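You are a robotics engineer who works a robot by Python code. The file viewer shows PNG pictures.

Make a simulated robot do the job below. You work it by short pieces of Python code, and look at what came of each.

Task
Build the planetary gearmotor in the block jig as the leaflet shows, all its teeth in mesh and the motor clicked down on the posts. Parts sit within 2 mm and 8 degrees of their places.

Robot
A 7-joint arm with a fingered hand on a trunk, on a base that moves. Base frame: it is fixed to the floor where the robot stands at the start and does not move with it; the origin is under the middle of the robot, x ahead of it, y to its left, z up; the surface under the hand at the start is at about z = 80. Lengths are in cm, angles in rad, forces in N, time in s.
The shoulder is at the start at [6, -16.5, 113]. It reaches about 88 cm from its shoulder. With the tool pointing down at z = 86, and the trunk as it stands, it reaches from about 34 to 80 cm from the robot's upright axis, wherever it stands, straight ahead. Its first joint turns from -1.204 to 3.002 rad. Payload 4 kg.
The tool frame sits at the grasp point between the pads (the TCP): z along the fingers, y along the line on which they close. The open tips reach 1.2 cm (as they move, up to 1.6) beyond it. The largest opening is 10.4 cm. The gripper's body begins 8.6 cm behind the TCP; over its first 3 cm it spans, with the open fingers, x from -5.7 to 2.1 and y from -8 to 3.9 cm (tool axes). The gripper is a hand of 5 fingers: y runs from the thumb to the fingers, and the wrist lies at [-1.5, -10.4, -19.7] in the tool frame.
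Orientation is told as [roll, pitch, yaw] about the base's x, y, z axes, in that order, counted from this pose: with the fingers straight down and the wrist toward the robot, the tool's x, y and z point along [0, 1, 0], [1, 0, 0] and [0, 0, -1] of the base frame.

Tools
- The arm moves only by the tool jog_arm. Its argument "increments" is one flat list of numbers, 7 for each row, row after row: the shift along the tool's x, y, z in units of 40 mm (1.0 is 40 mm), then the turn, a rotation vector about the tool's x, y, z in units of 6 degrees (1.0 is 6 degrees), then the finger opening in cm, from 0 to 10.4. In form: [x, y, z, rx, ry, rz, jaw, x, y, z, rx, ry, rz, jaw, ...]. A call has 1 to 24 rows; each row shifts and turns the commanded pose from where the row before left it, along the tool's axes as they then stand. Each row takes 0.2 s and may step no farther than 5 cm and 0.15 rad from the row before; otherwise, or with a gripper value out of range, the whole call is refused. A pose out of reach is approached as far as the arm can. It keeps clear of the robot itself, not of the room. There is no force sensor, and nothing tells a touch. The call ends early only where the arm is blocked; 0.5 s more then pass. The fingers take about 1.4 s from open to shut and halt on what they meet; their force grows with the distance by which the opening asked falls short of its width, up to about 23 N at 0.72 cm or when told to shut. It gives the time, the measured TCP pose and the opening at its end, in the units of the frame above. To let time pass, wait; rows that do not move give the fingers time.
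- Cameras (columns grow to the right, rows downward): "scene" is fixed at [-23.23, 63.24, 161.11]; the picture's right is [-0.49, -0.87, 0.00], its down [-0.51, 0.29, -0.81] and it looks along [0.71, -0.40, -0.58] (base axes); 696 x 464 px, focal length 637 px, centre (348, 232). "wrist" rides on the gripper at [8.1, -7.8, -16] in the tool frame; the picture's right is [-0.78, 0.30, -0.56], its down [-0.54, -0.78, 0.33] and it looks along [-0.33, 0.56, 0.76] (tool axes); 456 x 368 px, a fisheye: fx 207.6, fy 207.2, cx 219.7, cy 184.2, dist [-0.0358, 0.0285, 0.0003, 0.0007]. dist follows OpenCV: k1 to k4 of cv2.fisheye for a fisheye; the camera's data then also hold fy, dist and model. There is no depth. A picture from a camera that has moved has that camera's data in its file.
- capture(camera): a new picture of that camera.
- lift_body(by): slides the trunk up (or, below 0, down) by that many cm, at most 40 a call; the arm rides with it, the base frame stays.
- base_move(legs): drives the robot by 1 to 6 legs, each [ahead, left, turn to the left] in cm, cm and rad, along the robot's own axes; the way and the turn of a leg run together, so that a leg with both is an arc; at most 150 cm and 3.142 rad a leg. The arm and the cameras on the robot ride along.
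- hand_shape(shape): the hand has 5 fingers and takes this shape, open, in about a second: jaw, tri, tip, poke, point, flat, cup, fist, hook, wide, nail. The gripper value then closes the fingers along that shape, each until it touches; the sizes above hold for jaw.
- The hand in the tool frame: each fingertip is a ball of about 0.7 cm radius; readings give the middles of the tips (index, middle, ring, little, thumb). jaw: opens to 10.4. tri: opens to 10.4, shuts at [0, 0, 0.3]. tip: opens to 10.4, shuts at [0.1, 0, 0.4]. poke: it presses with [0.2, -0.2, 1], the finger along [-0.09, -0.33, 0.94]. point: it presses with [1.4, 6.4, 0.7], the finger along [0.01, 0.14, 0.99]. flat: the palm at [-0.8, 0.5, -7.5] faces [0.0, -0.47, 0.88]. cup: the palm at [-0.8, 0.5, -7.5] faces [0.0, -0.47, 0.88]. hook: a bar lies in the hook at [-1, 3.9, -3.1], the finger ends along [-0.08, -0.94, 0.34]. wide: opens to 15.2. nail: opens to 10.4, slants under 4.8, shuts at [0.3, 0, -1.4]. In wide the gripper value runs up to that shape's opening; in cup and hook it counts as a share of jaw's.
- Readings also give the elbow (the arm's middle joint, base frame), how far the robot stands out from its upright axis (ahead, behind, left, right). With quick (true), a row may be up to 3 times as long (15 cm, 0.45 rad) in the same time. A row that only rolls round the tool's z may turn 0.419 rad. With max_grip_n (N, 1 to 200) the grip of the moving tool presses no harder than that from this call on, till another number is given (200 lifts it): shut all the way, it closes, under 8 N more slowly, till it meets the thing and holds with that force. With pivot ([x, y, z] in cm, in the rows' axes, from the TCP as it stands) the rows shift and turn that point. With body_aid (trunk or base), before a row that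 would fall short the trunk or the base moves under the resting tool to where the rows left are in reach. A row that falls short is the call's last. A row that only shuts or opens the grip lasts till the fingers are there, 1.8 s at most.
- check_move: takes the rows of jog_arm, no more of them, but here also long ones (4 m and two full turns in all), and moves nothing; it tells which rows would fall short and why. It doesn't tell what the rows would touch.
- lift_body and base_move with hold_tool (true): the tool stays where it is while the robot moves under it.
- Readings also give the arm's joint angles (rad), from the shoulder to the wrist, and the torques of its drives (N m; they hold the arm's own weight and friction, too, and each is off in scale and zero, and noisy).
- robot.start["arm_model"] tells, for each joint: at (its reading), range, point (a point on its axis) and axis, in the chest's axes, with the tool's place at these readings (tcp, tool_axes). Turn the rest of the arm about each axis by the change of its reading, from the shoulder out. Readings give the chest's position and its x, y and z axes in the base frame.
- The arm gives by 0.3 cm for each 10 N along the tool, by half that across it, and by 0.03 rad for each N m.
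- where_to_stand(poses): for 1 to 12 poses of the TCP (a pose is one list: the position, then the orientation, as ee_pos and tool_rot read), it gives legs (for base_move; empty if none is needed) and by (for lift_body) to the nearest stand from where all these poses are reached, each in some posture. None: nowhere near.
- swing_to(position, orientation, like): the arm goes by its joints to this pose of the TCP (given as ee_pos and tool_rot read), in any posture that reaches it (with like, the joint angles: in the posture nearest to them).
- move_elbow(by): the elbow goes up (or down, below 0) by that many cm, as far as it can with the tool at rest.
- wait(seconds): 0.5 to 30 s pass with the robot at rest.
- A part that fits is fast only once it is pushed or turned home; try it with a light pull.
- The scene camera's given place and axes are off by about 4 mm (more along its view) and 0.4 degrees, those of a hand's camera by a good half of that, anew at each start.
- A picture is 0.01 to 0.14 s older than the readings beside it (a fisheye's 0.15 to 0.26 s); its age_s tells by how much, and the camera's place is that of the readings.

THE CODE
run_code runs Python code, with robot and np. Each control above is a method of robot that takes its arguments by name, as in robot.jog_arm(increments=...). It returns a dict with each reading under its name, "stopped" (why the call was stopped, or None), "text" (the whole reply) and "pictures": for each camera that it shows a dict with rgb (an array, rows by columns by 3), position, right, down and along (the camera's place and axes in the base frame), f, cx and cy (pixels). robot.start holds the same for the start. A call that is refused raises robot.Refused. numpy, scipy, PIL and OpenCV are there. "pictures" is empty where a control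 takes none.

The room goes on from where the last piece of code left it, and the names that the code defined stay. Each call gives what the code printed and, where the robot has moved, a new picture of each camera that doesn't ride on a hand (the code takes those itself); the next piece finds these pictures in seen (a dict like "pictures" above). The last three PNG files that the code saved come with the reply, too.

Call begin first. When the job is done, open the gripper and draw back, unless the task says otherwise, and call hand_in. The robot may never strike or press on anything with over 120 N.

Request:
begin()

```text
The code runs in /workdir/runs/start0.
time_s: 0.0
ee_pos: [51.27, -3.33, 111.4]
tool_rot: [0.002, 0.002, 0.0]
width: 10.35
shape: jaw
fingertips: [[0.61, 5.84, 0.36], [-1.19, 5.89, 0.35], [-2.8, 5.9, -0.07], [-4.23, 5.72, -1.92], [-0.07, -5.92, 0.19]]
joint angles: [1.689, 0.562, -1.127, 1.934, -1.948, 1.845, -1.923]
joint torques: [13.63, 0.41, 5.37, -1.25, -0.73, -0.39, 0.09]
elbow: [35.44, -33.23, 117.38]
trunk travel left (down, up): [-62.5, 28.5]
robot x, y, heading: [0.16, 0.24, 0.001]
stands out: [58.9, 24.0, 24.0, 40.7]
chest position: [0.41, -0.17, 112.92]
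chest axes: [[1.0, 0.0, -0.0027], [0.0, 1.0, 0.002], [0.0027, -0.002, 1.0]]
at 0 s; pictures: scene
```

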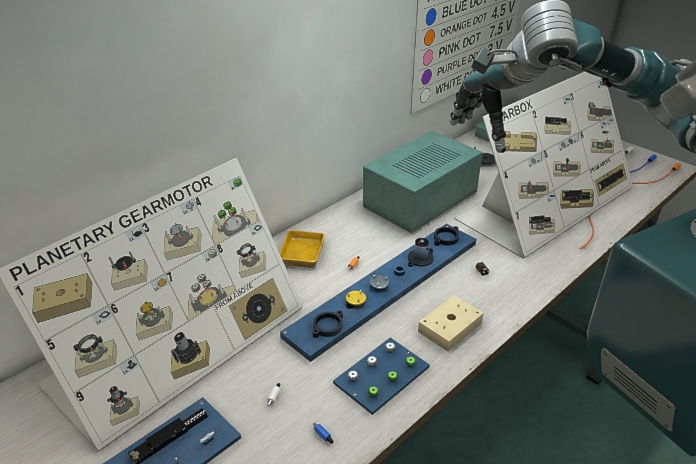

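```python
import json
from PIL import Image
print({k:(v if k!='pictures' else None) for k,v in robot.start.items()})
s=robot.capture(camera='scene'); w=robot.capture(camera='wrist')
print(s.keys()); 
for r in (s,w):
    for k,p in r['pictures'].items():
        print(k,{a:b for a,b in p.items() if a!='rgb'})
im=Image.fromarray(s['pictures']['scene']['rgb'])
im.crop((0,150,320,460)).resize((1280,1240),Image.LANCZOS).save('a.png')
im.crop((260,200,520,430)).resize((1300,1150),Image.LANCZOS).save('b.png')
Image.fromarray(w['pictures']['wrist']['rgb']).resize((912,736),Image.LANCZOS).save('c.png')
```

```text
{'stopped': None, 'text': 'time_s: 0.0\nee_pos: [51.27, -3.33, 111.4]\ntool_rot: [0.002, 0.002, 0.0]\nwidth: 10.35\nshape: jaw\nfingertips: [[0.61, 5.84, 0.36], [-1.19, 5.89, 0.35], [-2.8, 5.9, -0.07], [-4.23, 5.72, -1.92], [-0.07, -5.92, 0.19]]\njoint angles: [1.689, 0.562, -1.127, 1.934, -1.948, 1.845, -1.923]\njoint torques: [13.63, 0.41, 5.37, -1.25, -0.73, -0.39, 0.09]\nelbow: [35.44, -33.23, 117.38]\ntrunk travel left (down, up): [-62.5, 28.5]\nrobot x, y, heading: [0.16, 0.24, 0.001]\nstands out: [58.9, 24.0, 24.0, 40.7]\nchest position: [0.41, -0.17, 112.92]\nchest axes: [[1.0, 0.0, -0.0027], [0.0, 1.0, 0.002], [0.0027, -0.002, 1.0]]', 'time_s': 0.0, 'ee_pos': [51.27, -3.33, 111.4], 'tool_rot': [0.002, 0.002, 0.0], 'width': 10.35, 'shape': 'jaw', 'fingertips': [[0.61, 5.84, 0.36], [-1.19, 5.89, 0.35], [-2.8, 5.9, -0.07], [-4.23, 5.72, -1.92], [-0.07, -5.92, 0.19]], 'joint angles': [1.689, 0.562, -1.127, 1.934, -1.948, 1.845, -1.923], 'joint torques': [13.63, 0.41, 5.37, -1.25, -0.73, -0.39, 0.09], 'elbow': [35.44, -33.23, 117.38], 'trunk travel left (down, up)': [-62.5, 28.5], 'robot x, y, heading': [0.16, 0.24, 0.001], 'stands out': [58.9, 24.0, 24.0, 40.7], 'chest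 position': [0.41, -0.17, 112.92], 'chest axes': [[1.0, 0.0, -0.0027], [0.0, 1.0, 0.002], [0.0027, -0.002, 1.0]], 'pictures': None, 'arm_model': {'at': [1.68983, 0.5613, -1.12818, 1.9333, -1.94761, 1.84534, -1.92283], 'range': [[-1.15192, 2.96706], [-0.40143, 2.56563], [-2.56563, 2.56563], [0.03491, 2.51327], [-2.86234, 2.86234], [-2.00713, 2.00713], [-3.00197, 3.00197]], 'point': [[5.69, -9.28, 0.02], [5.69, -16.28, 0.04], [14.26, -21.7, 1.1], [35.11, -32.84, 4.53], [38.01, -24.02, 9.31], [40.18, -4.34, 18.32], [43.51, -4.35, 13.94]], 'axis': [[0.0, -1.0, 0.002], [0.1214, -0.002, -0.9926], [0.8403, -0.5321, 0.1039], [-0.3361, -0.3609, 0.87], [0.0999, 0.9048, 0.4139], [-0.7471, 0.3429, -0.5694], [0.6054, -0.0024, -0.7959]], 'slides': [False, False, False, False, False, False, False], 'tcp': [50.72, -2.89, -1.37], 'tool_axes': [[-0.0001, 1.0, -0.0031], [1.0, 0.0001, 0.0045], [0.0045, -0.0031, -1.0]]}}
dict_keys(['stopped', 'text', 'taken', 'pictures'])
scene {'position': array([-23.23,  63.24, 161.11]), 'right': array([-0.4891, -0.8722,  0.    ]), 'down': array([-0.5095,  0.2857, -0.8117]), 'along': array([ 0.7079, -0.397 , -0.5841]), 'f': 637.4, 'cx': 348.0, 'cy': 232.0, 'age_s': 0.087}
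wrist {'position': array([ 43.64,   4.93, 127.56]), 'right': array([ 0.2972, -0.7761,  0.5562]), 'down': array([-0.7771, -0.5351, -0.3315]), 'along': array([ 0.5548, -0.3337, -0.762 ]), 'f': 207.6, 'cx': 219.7, 'cy': 184.2, 'fy': 207.2, 'dist': array([-0.0358,  0.0285,  0.0003,  0.0007]), 'model': 'fisheye', 'age_s': 0.212}
at 0 s; pictures: a.png, b.png, c.png
```

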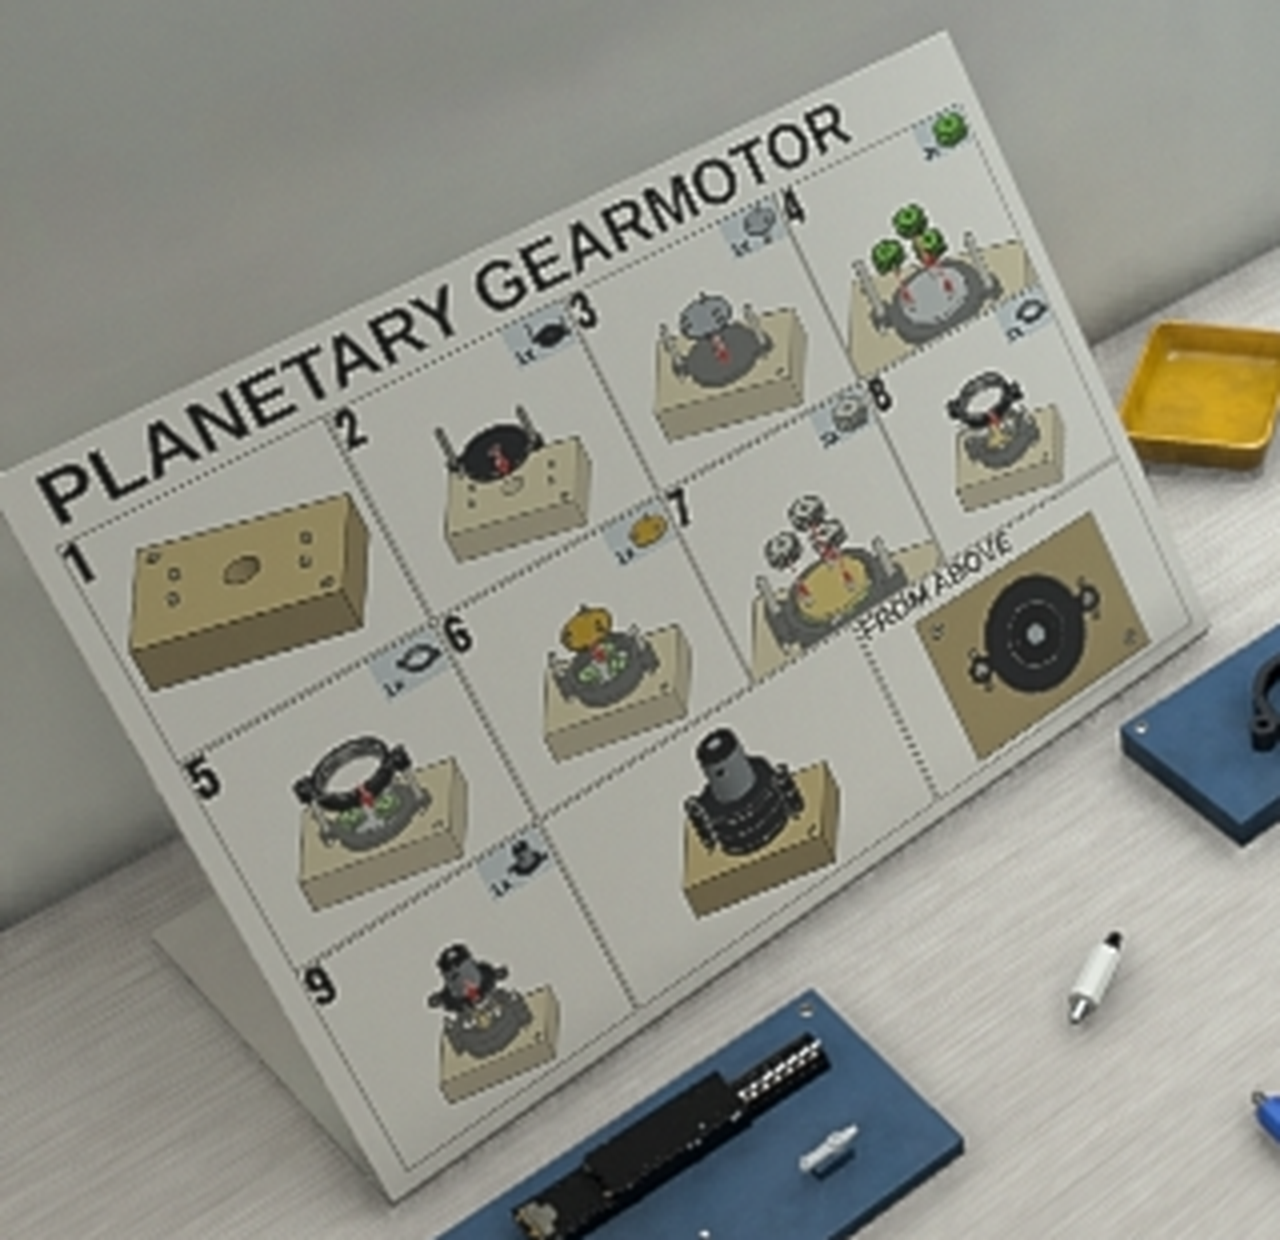

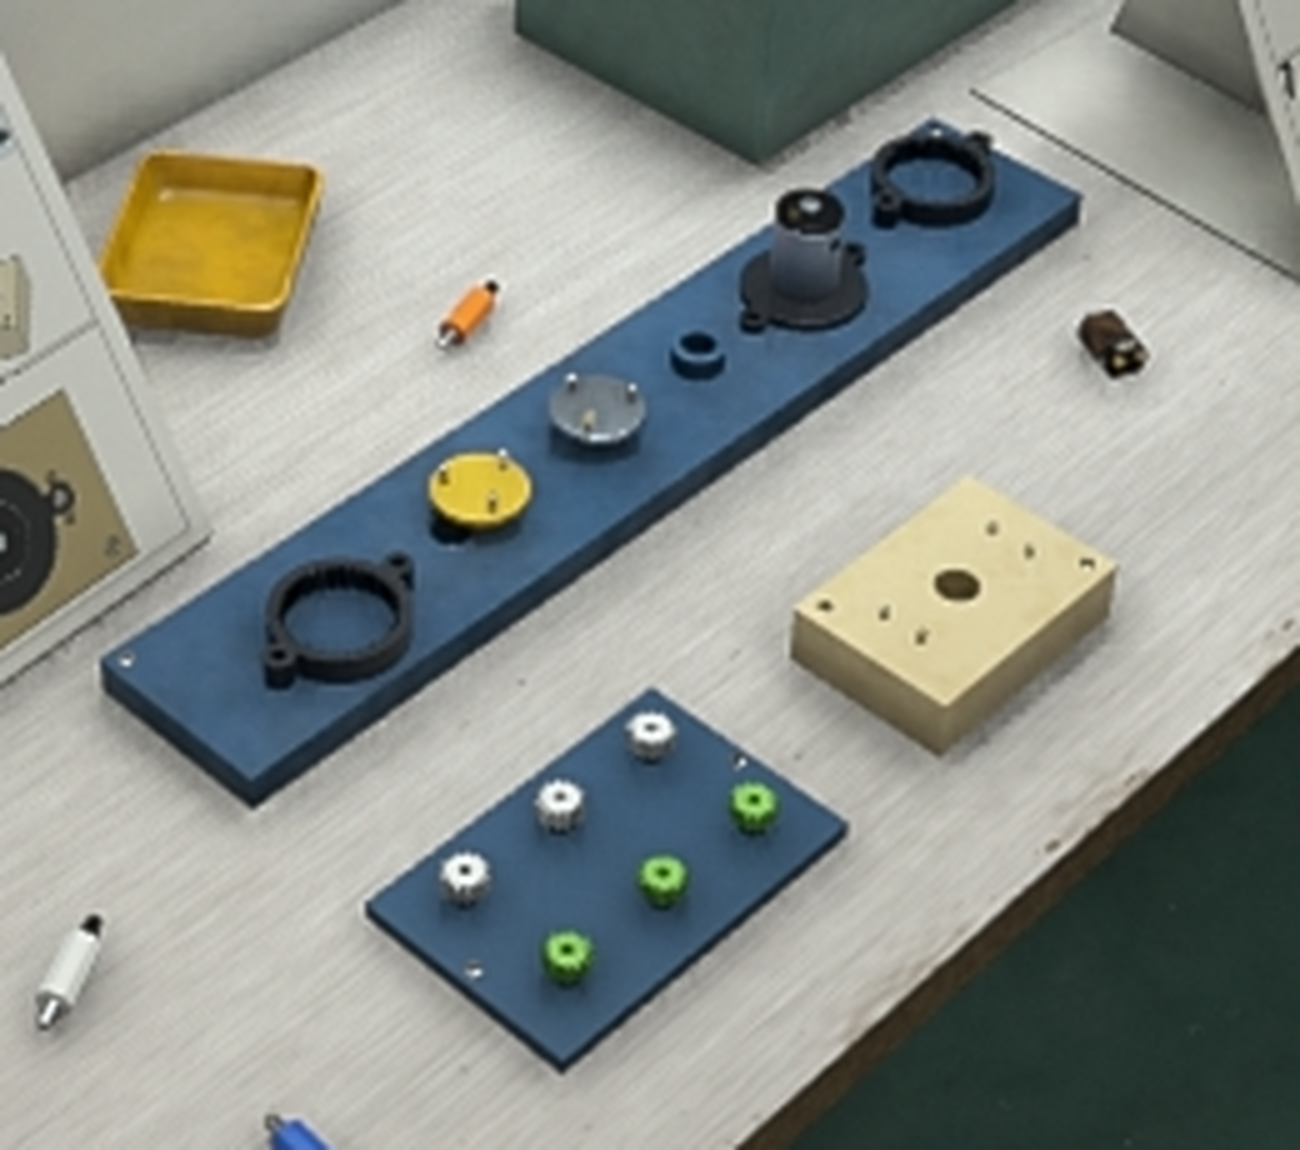

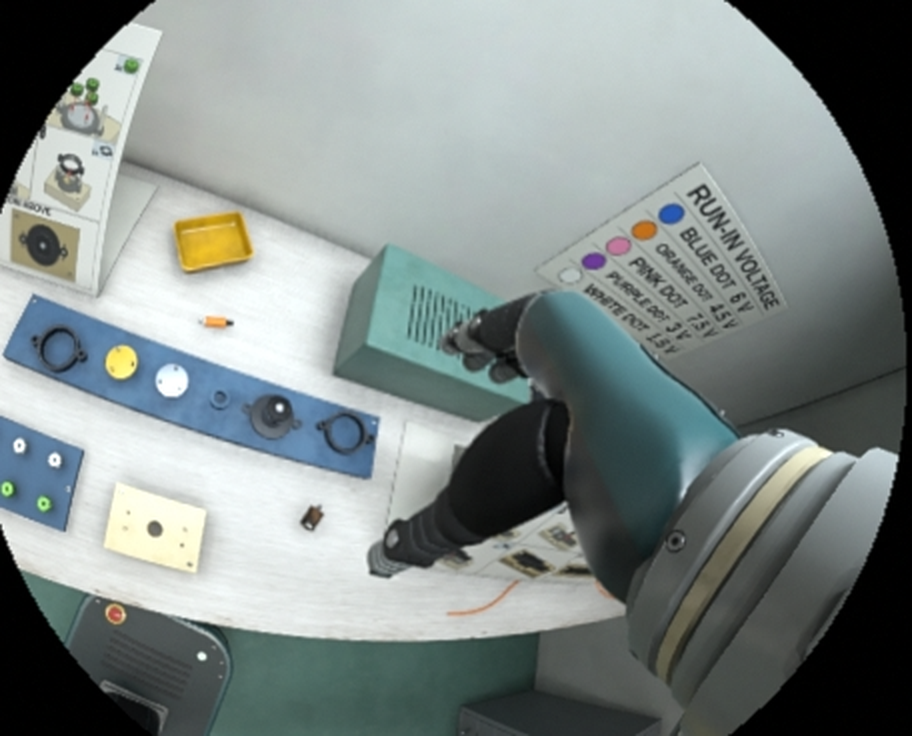

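```python
import cv2, time
from scipy.spatial.transform import Rotation as Rot
R0=np.array([[0,1,0],[1,0,0],[0,0,-1.]]).T
def Rof(rpy): return Rot.from_euler('xyz',rpy).as_matrix()@R0
def rpyof(R): return Rot.from_matrix(R@R0.T).as_euler('xyz')
def ray(p,u,v):
    if p.get('model')=='fisheye':
        K=np.array([[p['f'],0,p['cx']],[0,p['fy'],p['cy']],[0,0,1.]])
        xd=(u-p['cx'])/p['f']; yd=(v-p['cy'])/p['fy']; td=np.hypot(xd,yd); k=p['dist']; t=td
        for i in range(20):
            t=t-(t*(1+k[0]*t**2+k[1]*t**4+k[2]*t**6+k[3]*t**8)-td)/(1+3*k[0]*t**2+5*k[1]*t**4+7*k[2]*t**6+9*k[3]*t**8)
        s=np.sin(t)/max(td,1e-9)
        d=xd*s*p['right']+yd*s*p['down']+np.cos(t)*p['along']
    else:
        d=(u-p['cx'])/p['f']*p['right']+(v-p['cy'])/p['f']*p['down']+p['along']
    return d/np.linalg.norm(d)
def hit(p,u,v,z):
    d=ray(p,u,v); return p['position']+d*(z-p['position'][2])/d[2]
def proj(p,X):
    X=np.asarray(X,float); D=X-p['position']
    x=D@p['right'];y=D@p['down'];z=D@p['along']
    if p.get('model')=='fisheye':
        r=np.hypot(x,y); t=np.arctan2(r,z); k=p['dist']
        td=t*(1+k[0]*t**2+k[1]*t**4+k[2]*t**6+k[3]*t**8)
        s=td/np.maximum(r,1e-9)
        return np.stack([p['cx']+p['f']*x*s,p['cy']+p['fy']*y*s],-1)
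    return np.stack([p['cx']+p['f']*x/z,p['cy']+p['f']*y/z],-1)
S0=s['pictures']['scene']; W0=w['pictures']['wrist']
def tri(obs):
    A=np.zeros((3,3));b=np.zeros(3)
    for p,u,v in obs:
        d=ray(p,u,v);M=np.eye(3)-np.outer(d,d);A+=M;b+=M@p['position']
    X=np.linalg.solve(A,b)
    return X,[np.round(proj(p,X)-[u,v],1) for p,u,v in obs]
for n,a,b in [('jig',(451.3,317),(77.5,264.5)),('ring1',(327.6,323),(30,174)),('yel',(356,298),(61,181)),('gray',(379.4,282),(86,190)),('holder',(399.5,270),(110,199)),('motor top',(422,242),(140.5,204)),('ring2',(446.6,235),(172,216)),('g',(410.7,360.5),(22,252))]:
    print(n,tri([(S0,*a),(W0,*b)]))
for n,a in [('leafTL',(0,268)),('leafBR',(302,308)),('leafBL',(99,449)),('leaf2',(524,257)),('leaf2R',(633,187)),('thing',(487,160)),('edge',(600,265)),('edge2',(400,440)),('wall',(330,205))]:
    print(n,hit(S0,*a,80))
im.crop((430,60,696,270)).resize((1330,1050),Image.LANCZOS).save('a.png')
```

```text
jig (array([40.20233985,  7.28516906, 83.17505157]), [array([-2.7, -0.4]), array([0.9, 2.3])])
ring1 (array([49.91210771, 26.72879611, 82.91688364]), [array([-2. , -1.2]), array([0.1, 1.9])])
yel (array([52.81526531, 19.38177094, 83.33191961]), [array([-2.2, -1.2]), array([0.2, 2.2])])
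gray (array([54.40992375, 13.41587542, 83.49273365]), [array([-2.3, -1.1]), array([0.2, 2.3])])
holder (array([55.91569365,  7.88848445, 83.08236335]), [array([-2.2, -0.9]), array([0.3, 2.1])])
motor top (array([57.64904926,  1.66651349, 86.41689293]), [array([-2.1, -0.7]), array([0.4, 2. ])])
ring2 (array([60.06159539, -6.29139927, 83.71463811]), [array([-2.3, -0.5]), array([0.6, 2. ])])
g (array([35.71031604, 18.85374442, 82.49930014]), [array([-2.8, -0.7]), array([0.6, 2.4])])
leafTL [98.59467413 75.51437402 80.        ]
leafBR [58.06642826 27.50379264 80.        ]
leafBL [45.16072108 67.10393494 80.        ]
leaf2 [ 49.57444732 -19.27789637  80.        ]
leaf2R [ 57.63134523 -61.03697422  80.        ]
thing [ 85.28637967 -38.80010687  80.        ]
edge [ 40.00682594 -30.94272076  80.        ]
edge2 [24.70498274 27.42037847 80.        ]
wall [86.44211767  6.5117295  80.        ]
at 0 s; pictures: a.png
```

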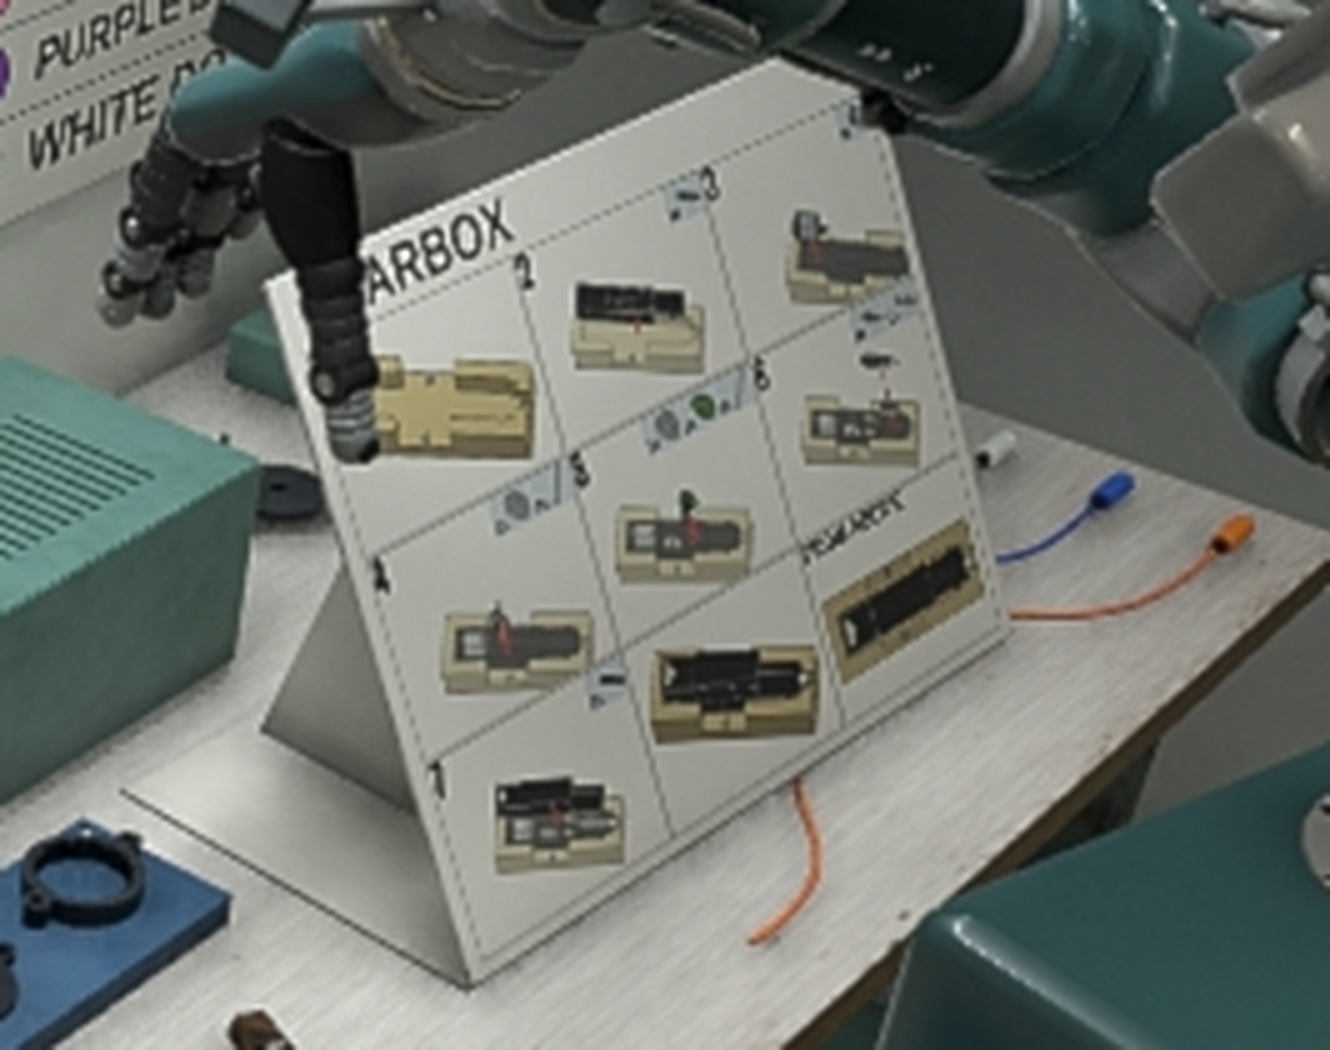

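```python
print(tri([(S0,236,158),(W0,81,16)]))
ST={'r':robot.start,'jaw':10.4}
CMD={'p':np.array(robot.start['ee_pos']),'R':Rof(robot.start['tool_rot'])}
def upd(r,sync=False):
    ST['r']=r
    if sync or r.get('stopped'):
        CMD['p']=np.array(r['ee_pos']);CMD['R']=Rof(r['tool_rot'])
    return r
def show(r=None):
    r=r or ST['r']
    print('t',r['time_s'],'pos',r['ee_pos'],'rot',r['tool_rot'],'w',r['width'],'stop',r['stopped'],'| cmd',np.round(CMD['p'],2),np.round(rpyof(CMD['R']),3))
def rows_to(p0,Ra,p1,Rb,jaw,step=3.0,astep=0.12,n=None):
    rv=Rot.from_matrix(Ra.T@Rb).as_rotvec()
    if n is None: n=max(1,int(np.ceil(max(np.linalg.norm(p1-p0)/step,np.linalg.norm(rv)/astep)-1e-9)))
    rows=[];R=Ra.copy();dR=Rot.from_rotvec(rv/n).as_matrix()
    for i in range(n):
        d=R.T@((p1-p0)/n)
        rows.append(list(d/4)+list(rv/n/np.radians(6))+[jaw]); R=R@dR
    return rows
def go(p=None,rpy=None,jaw=None,step=3.0,astep=0.12,R=None,d=None,quiet=False,**kw):
    p1=CMD['p'].copy() if p is None else np.array(p,float)
    if d is not None: p1=p1+np.array(d,float)
    Rb=R if R is not None else (CMD['R'] if rpy is None else Rof(rpy))
    if jaw is not None: ST['jaw']=jaw
    rows=rows_to(CMD['p'],CMD['R'],p1,Rb,ST['jaw'],step,astep)
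    for i in range(0,len(rows),24):
        r=robot.jog_arm(increments=[float(x) for row in rows[i:i+24] for x in row],**kw)
        if r['stopped']:
            upd(r); print(r['text']); return r
    CMD['p']=p1;CMD['R']=Rb; upd(r)
    if not quiet: show(r)
    return r
def chk(p,rpy=None,R=None):
    Rb=R if R is not None else (CMD['R'] if rpy is None else Rof(rpy))
    rows=rows_to(CMD['p'],CMD['R'],np.array(p,float),Rb,ST['jaw'],n=6)
    r=robot.check_move(increments=[float(x) for row in rows for x in row]); print(r['text']); return r
def cap(c='wrist'):
    p=robot.capture(camera=c)['pictures'][c]; p['ee']=np.array(ST['r']['ee_pos']);p['R']=Rof(ST['r']['tool_rot']); return p
def sv(p,name,box=None,k=2):
    im=Image.fromarray(p['rgb'])
    if box: im=im.crop(box)
    im.resize((int(im.width*k),int(im.height*k)),Image.LANCZOS).save(name)
go([55,-5,122],[0,0,0])
go([66,-28,124])
print(ST['r']['text'])
W1=cap(); sv(W1,'a.png',k=2.5)
```

```text
(array([ 71.50989448,  32.54253859, 106.95059451]), [array([-0.5, -1.2]), array([-0.5,  1. ])])
t 1.9 pos [54.73, -4.8, 122.03] rot [-0.002, -0.002, 0.001] w 10.35 stop None | cmd [ 55.  -5. 122.] [0. 0. 0.]
t 4.2 pos [65.77, -27.86, 124.14] rot [0.0, -0.001, 0.003] w 10.35 stop None | cmd [ 66. -28. 124.] [0. 0. 0.]
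time_s: 4.2
ee_pos: [65.77, -27.86, 124.14]
tool_rot: [0.0, -0.001, 0.003]
width: 10.35
shape: jaw
fingertips: [[0.61, 5.84, 0.36], [-1.19, 5.89, 0.35], [-2.8, 5.9, -0.07], [-4.23, 5.72, -1.92], [-0.07, -5.92, 0.19]]
joint angles: [1.981, 0.693, -1.248, 1.037, -1.815, 1.62, -2.838]
joint torques: [15.4, -2.57, 3.67, 0.63, -0.39, -1.02, 0.13]
elbow: [30.66, -36.89, 124.22]
joints allow a turn about the tool's z of: [1.571, 0.0]
trunk travel left (down, up): [-62.5, 28.5]
robot x, y, heading: [0.16, 0.24, 0.001]
stands out: [73.4, 24.0, 24.0, 44.4]
chest position: [0.39, -0.28, 112.89]
chest axes: [[1.0, 0.0, -0.003], [0.0, 1.0, 0.0031], [0.003, -0.0031, 1.0]]
at 4 s; pictures: scene, a.png
```

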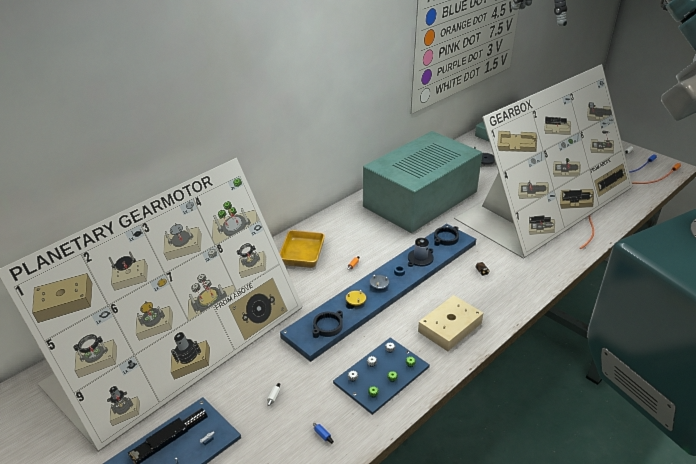

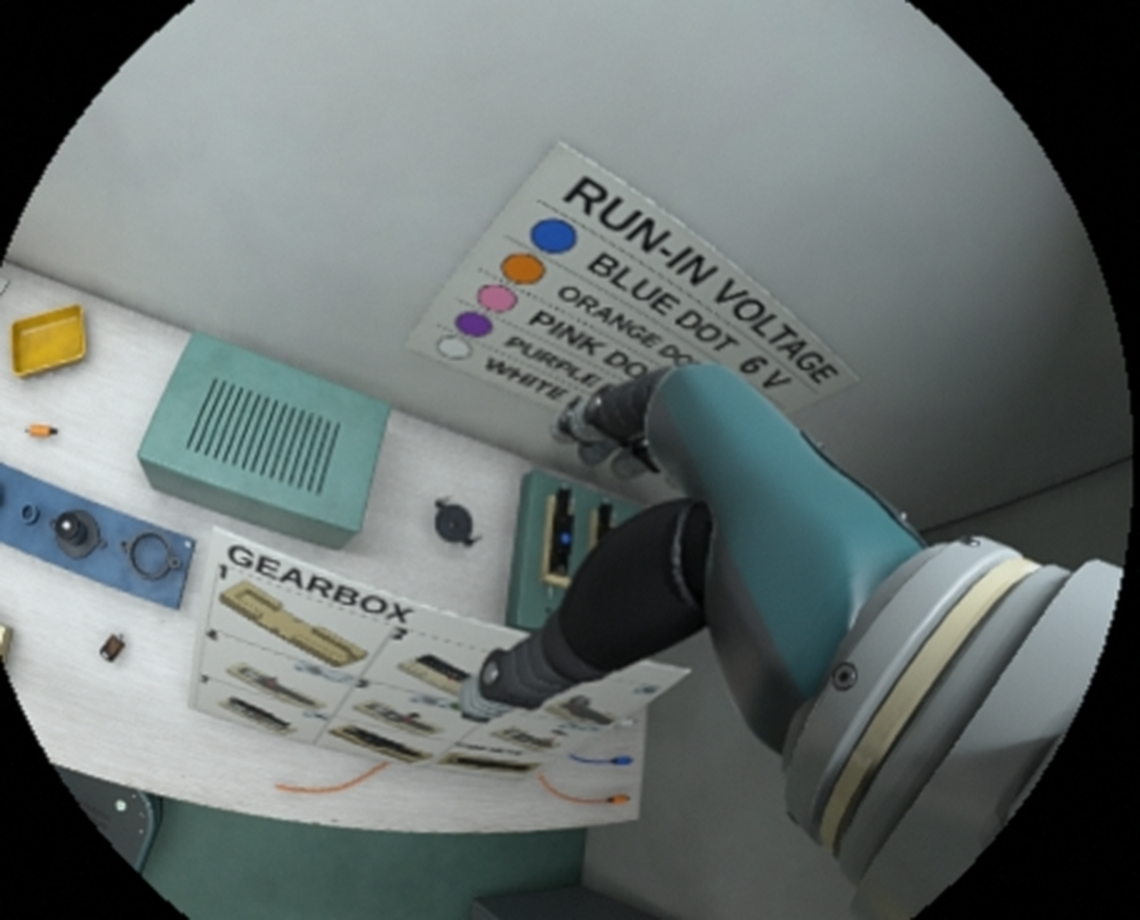

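```python
S1=seen['scene']
def w1(a,b): return (W1,a/2.5-0.5,b/2.5-0.5)
print('base',tri([(S1,486,158),w1(454,524)]), hit(*w1(454,524),81.5))
print('leaf TL',tri([(S1,483,116),w1(214,527)]))
print('leaf TR',tri([(S1,601,65),w1(691,670)]))
print('leaf BL',tri([(S1,524,257),w1(190,706)]))
print('box top FL',tri([(S1,413,193),w1(139,456)]))
print('box top FR',tri([(S1,481,153),w1(361,530)]))
print('box top BR',tri([(S1,434,131),w1(390,405)]))
print('box top BL',tri([(S1,363,166),w1(194,334)]))
for n,a in [('teal2 BL',(524,474)),('teal2 FL',(507,625)),('wall',(450,440))]:
    print(n,hit(*w1(*a),80),hit(*w1(*a),84))
sv(W1,'a.png',(150,170,240,260),10)
for yaw in (0,0.26,0.8,-0.5):
    print(yaw,robot.where_to_stand(poses=[[84,-38,83,0,0,yaw],[84,-38,115,0,0,yaw]])['text'])
```

```text
base (array([ 83.77707405, -36.33459029,  82.13266383]), [array([-1.7, -0.5]), array([0.3, 1.4])]) [ 84.41680623 -36.22760882  81.5       ]
leaf TL (array([ 63.47945763, -15.10988755, 107.07441475]), [array([-1.8, -0.7]), array([0.4, 2.4])])
leaf TR (array([ 71.85602438, -56.58227079, 106.4998711 ]), [array([-1.1,  0.5]), array([0.7, 0.7])])
leaf BL (array([ 49.1737399 , -18.09972511,  80.78781022]), [array([-2.4, -0.2]), array([0.6, 1.7])])
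box top FL (array([67.47527939, -2.59287924, 91.11435628]), [array([-1.6, -0.9]), array([0.1, 1.6])])
box top FR (array([ 73.79459965, -25.31624843,  91.27459321]), [array([-1.7, -0.5]), array([0.3, 1.7])])
box top BR (array([ 86.82544909, -21.38496462,  92.24281707]), [array([-2.1, -1.3]), array([0. , 2.2])])
box top BL (array([81.09224626,  1.15575294, 91.66747077]), [array([-0.7, -0.6]), array([-0. ,  0.8])])
teal2 BL [ 97.70644571 -43.0726737   80.        ] [ 95.08006366 -41.52453738  84.        ]
teal2 FL [ 76.27115609 -48.88217203  80.        ] [ 75.06762764 -46.94840687  84.        ]
wall [ 95.55074602 -31.02751999  80.        ] [ 93.0674572  -30.27892922  84.        ]
0 legs: [[22.5, -7.5, 0.0]]
by: 0.0
0.26 legs: [[22.5, -15.0, 0.0]]
by: 0.0
0.8 legs: [[30.0, -7.5, 0.0]]
by: 0.0
-0.5 legs: [[22.5, -7.5, 0.0]]
by: 0.0
at 4 s; pictures: scene, a.png
```

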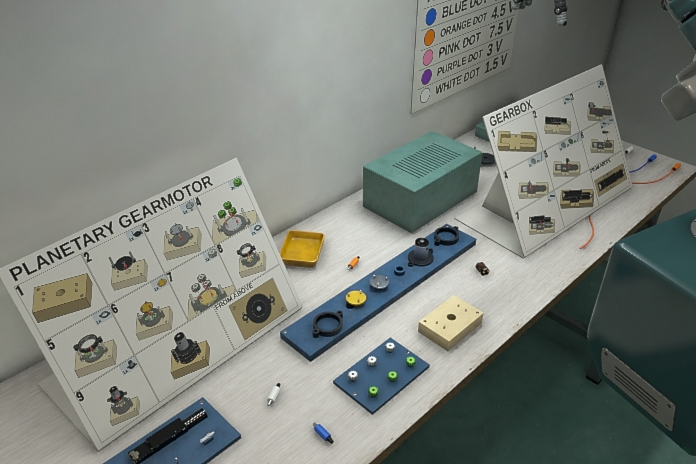

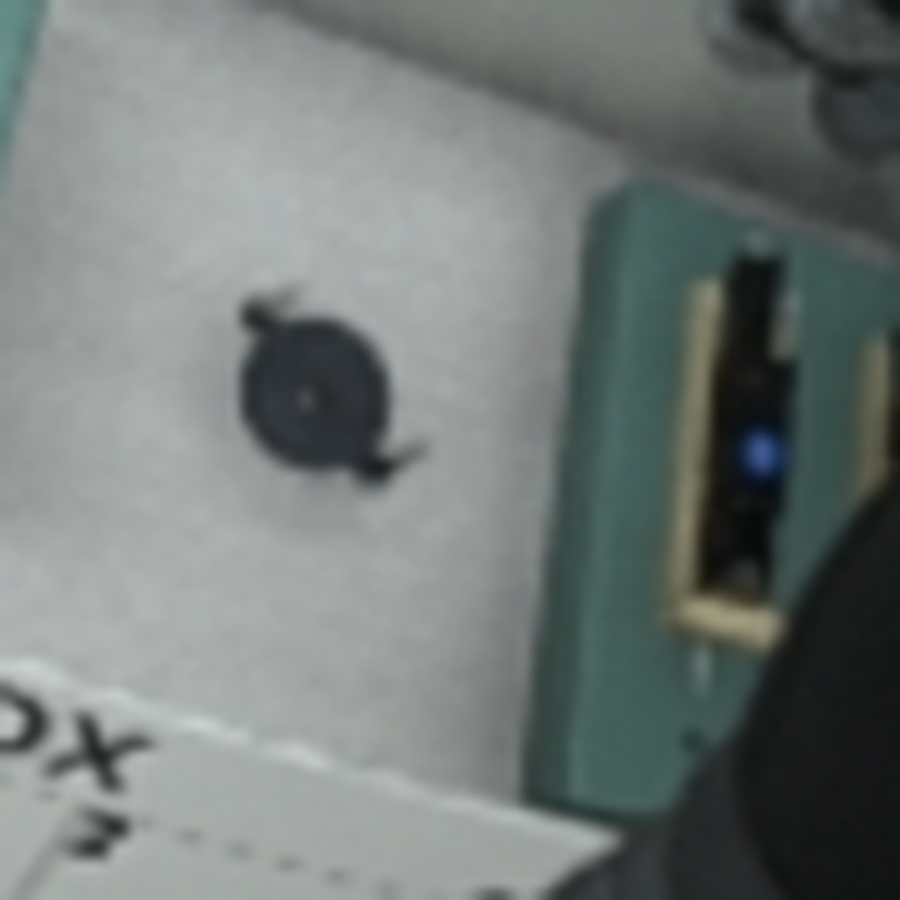

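```python
go([55,-5,122],[0,0,0])
go([48,8,104],[0,0,0])
r=upd(robot.hand_shape(shape='tip')); print(r['text'])
V=[]
V.append(cap()); sv(V[-1],'a.png',k=2.5)
go([50,12,94],[0,0,0],jaw=3)
V.append(cap()); sv(V[-1],'b.png',k=2.5)
print(ST['r']['text'])
```

```text
t 6.5 pos [54.94, -4.87, 122.03] rot [-0.002, -0.002, 0.001] w 10.35 stop None | cmd [ 55.  -5. 122.] [0. 0. 0.]
t 8.7 pos [47.83, 8.04, 103.96] rot [-0.002, -0.002, 0.001] w 10.37 stop None | cmd [ 48.   8. 104.] [0. 0. 0.]
time_s: 9.6
ee_pos: [47.84, 8.05, 103.98]
tool_rot: [-0.002, -0.002, 0.001]
width: 9.78
shape: tip
fingertips: [[-0.06, 5.83, 0.17], [-0.91, -0.37, -4.24], [-2.44, -0.67, -5.19], [-3.54, -0.92, -5.44], [-0.07, -5.92, 0.19]]
joint angles: [1.765, 0.309, -1.428, 1.955, -1.977, 1.726, -1.562]
joint torques: [14.21, 0.87, 5.92, -1.84, -0.84, -0.12, 0.11]
elbow: [38.31, -25.02, 119.89]
trunk travel left (down, up): [-62.5, 28.5]
robot x, y, heading: [0.16, 0.24, 0.001]
stands out: [54.5, 24.0, 24.0, 31.1]
chest position: [0.34, -0.22, 112.96]
chest axes: [[1.0, 0.0, -0.0027], [0.0, 1.0, 0.0012], [0.0027, -0.0012, 1.0]]
t 12.1 pos [49.79, 12.05, 94.05] rot [-0.002, -0.002, 0.003] w 3.21 stop None | cmd [50. 12. 94.] [0. 0. 0.]
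time_s: 12.1
ee_pos: [49.79, 12.05, 94.05]
tool_rot: [-0.002, -0.002, 0.003]
width: 3.21
shape: tip
fingertips: [[0.09, 1.49, 0.15], [-0.88, -0.34, -4.83], [-2.55, -0.65, -5.6], [-3.64, -0.81, -6.27], [0.14, -2.19, 0.2]]
joint angles: [1.62, 0.201, -1.593, 1.854, -2.175, 1.6, -1.494]
joint torques: [14.24, 1.63, 6.13, -0.76, -0.85, -0.15, 0.11]
elbow: [39.83, -21.53, 114.4]
joints allow a turn about the tool's z of: [5.236, -1.222]
trunk travel left (down, up): [-62.5, 28.5]
robot x, y, heading: [0.16, 0.24, 0.001]
stands out: [54.3, 24.0, 24.0, 26.7]
chest position: [0.35, -0.19, 112.96]
chest axes: [[1.0, 0.0, -0.0028], [0.0, 1.0, 0.001], [0.0028, -0.001, 1.0]]
at 12 s; pictures: scene, a.png, b.png
```

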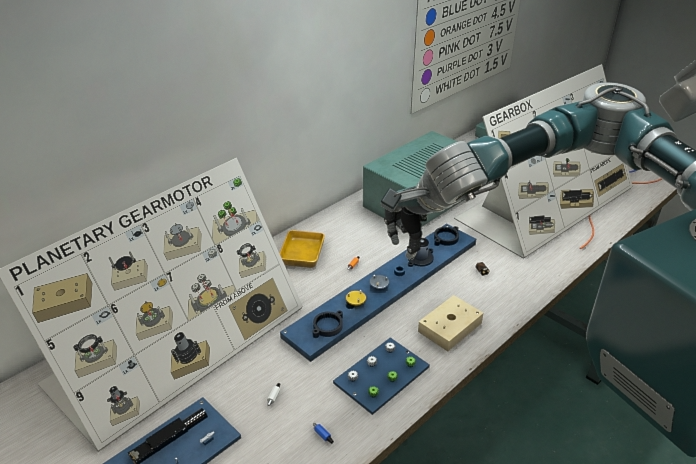

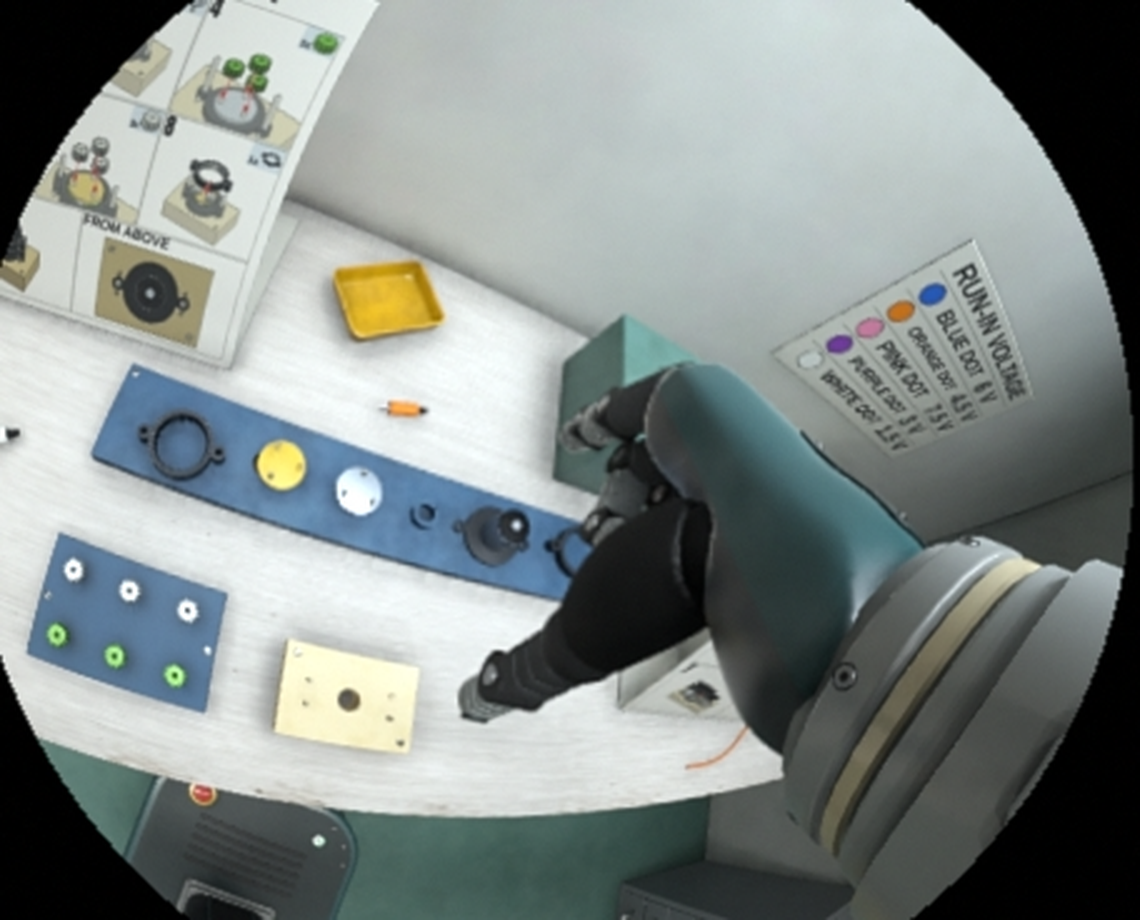

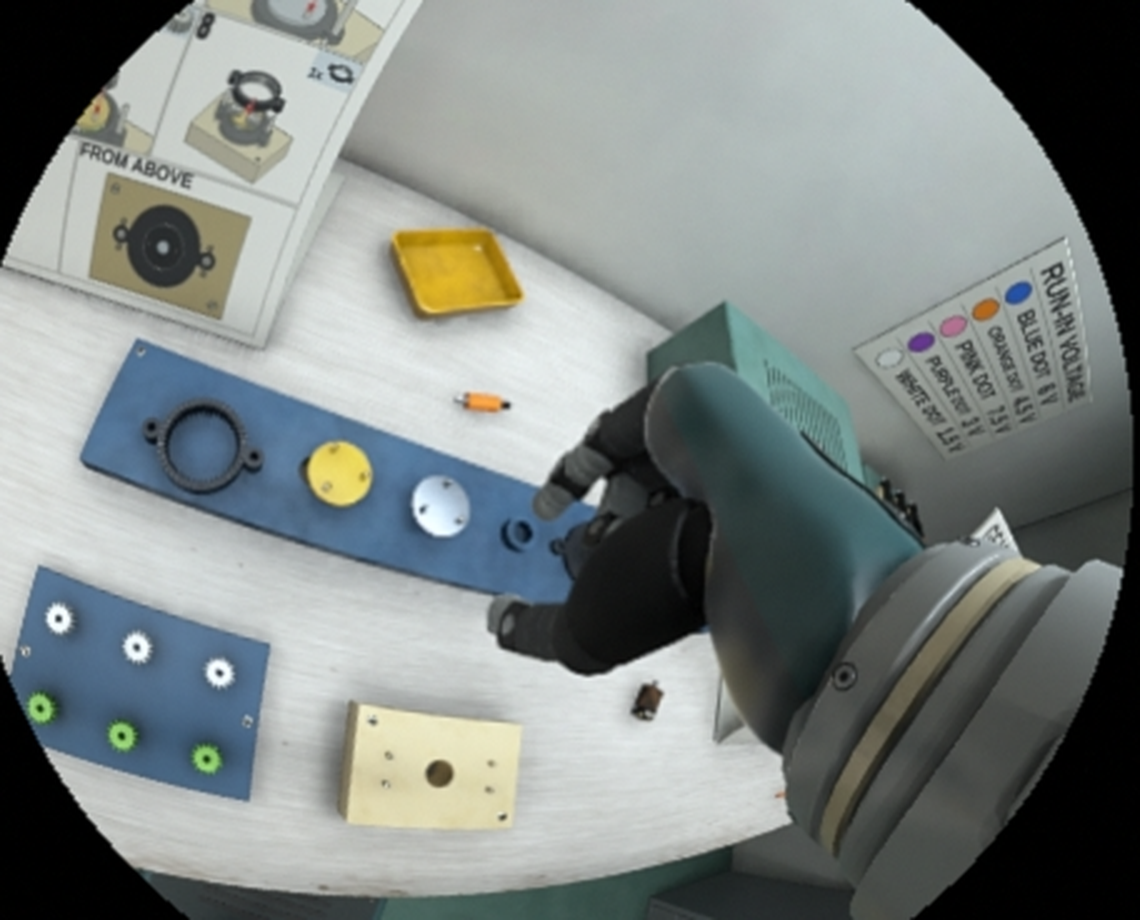

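```python
def planeview(p,o,ex,ey,w,h,res,interp=cv2.INTER_CUBIC):
    # o centre; ex to the right, ey down; w,h in cm; res px/cm
    xs=(np.arange(int(w*res))+0.5)/res-w/2; ys=(np.arange(int(h*res))+0.5)/res-h/2
    X=np.asarray(o,float)+xs[None,:,None]*np.asarray(ex,float)+ys[:,None,None]*np.asarray(ey,float)
    uv=proj(p,X).astype(np.float32)
    return cv2.remap(p['rgb'],uv[...,0],uv[...,1],interp)
def top(p,c,w=10,h=None,res=60):
    return planeview(p,c,[0,-1,0],[-1,0,0],w,h or w,res)
def capn(n=4,c='wrist'):
    ps=[cap(c) for i in range(n)]
    p=ps[-1]; p['rgb']=np.mean([q['rgb'].astype(float) for q in ps],0).round().astype(np.uint8); return p
go([50,25,98],[0,-0.2,0.3],jaw=0.5)
go([53,36,97],[0,-0.5,0.6])
L1=capn(); sv(L1,'a.png',k=2.5)
print(ST['r']['text'])
```

```text
t 14.3 pos [49.87, 24.88, 97.64] rot [-0.001, -0.2, 0.298] w 0.42 stop None | cmd [50. 25. 98.] [ 0.  -0.2  0.3]
t 15.7 pos [52.92, 36.1, 96.92] rot [-0.006, -0.502, 0.607] w 0.42 stop None | cmd [53. 36. 97.] [ 0.  -0.5  0.6]
time_s: 15.7
ee_pos: [52.92, 36.1, 96.92]
tool_rot: [-0.006, -0.502, 0.607]
width: 0.42
shape: tip
fingertips: [[0.09, 0.9, 0.4], [-0.92, -0.42, -4.67], [-2.49, -0.72, -5.42], [-3.6, -0.75, -6.24], [0.02, -0.99, 0.29]]
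joint angles: [1.567, -0.202, -1.663, 1.457, -2.705, 1.065, -1.71]
joint torques: [13.67, 0.77, 6.3, -0.11, -1.09, -0.38, 0.13]
elbow: [38.86, -7.98, 112.05]
joints allow a turn about the tool's z of: [0.698, -0.698]
trunk travel left (down, up): [-62.5, 28.5]
robot x, y, heading: [0.16, 0.24, 0.001]
stands out: [56.4, 24.0, 38.0, 24.0]
chest position: [0.28, 0.04, 112.57]
chest axes: [[1.0, 0.0, -0.0027], [0.0, 1.0, -0.0001], [0.0027, 0.0001, 1.0]]
at 16 s; pictures: scene, a.png
```

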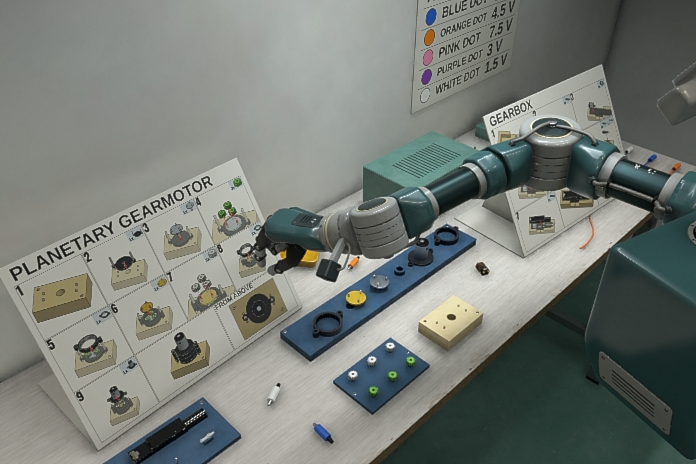

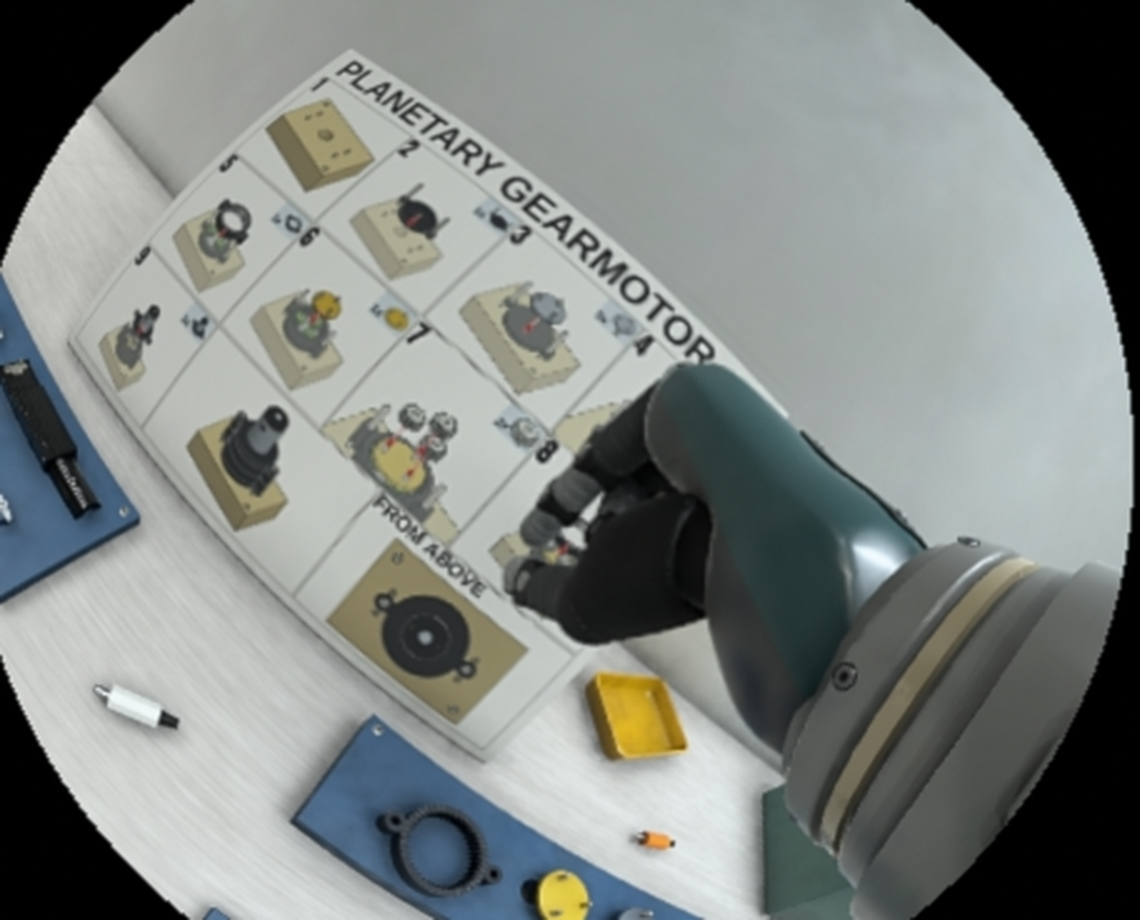

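```python
def l1(a,b): return (L1,a/2.5-0.5,b/2.5-0.5)
TR=tri([(S0,236,157.5),l1(790,414),(W0,81,16)]);BR=tri([(S0,302,308),l1(486,762)]);BL=tri([(S0,98.5,449.5),l1(67,340)])
print(TR,BR,BL)
TR,BR,BL=TR[0],BR[0],BL[0]
ex=(BR-BL)/np.linalg.norm(BR-BL); ey=BR-TR; Hh=np.linalg.norm(ey); ey/=Hh
lc=(BL+TR)/2
go([50,25,98],[0,-0.2,0.3]); go([50,12,96],[0,0,0])
Sa=capn(8,'scene')
Image.fromarray(planeview(Sa,lc,ex,ey,44,33,34)).save('a.png')
Image.fromarray(planeview(L1,lc,ex,ey,44,33,34)).save('b.png')
sv(Sa,'c.png',(300,220,470,345),8)
```

```text
(array([ 71.62244835,  32.83617071, 106.95136927]), [array([-2.3, -0.6]), array([1.6, 2.3]), array([-1.1,  0.3])]) (array([55.05316097, 29.33516476, 83.64817828]), [array([-2.7, -1.7]), array([-0.9,  3.7])]) (array([44.06048678, 67.23923657, 81.87553299]), [array([-1.8, -2.3]), array([-1.7,  1.7])])
t 17.0 pos [49.97, 25.1, 97.84] rot [0.001, -0.202, 0.296] w 0.42 stop None | cmd [50. 25. 98.] [ 0.  -0.2  0.3]
t 19.0 pos [50.02, 11.93, 96.0] rot [-0.002, 0.002, 0.003] w 0.42 stop None | cmd [50. 12. 96.] [0. 0. 0.]
at 19 s; pictures: scene, a.png, b.png, c.png
```

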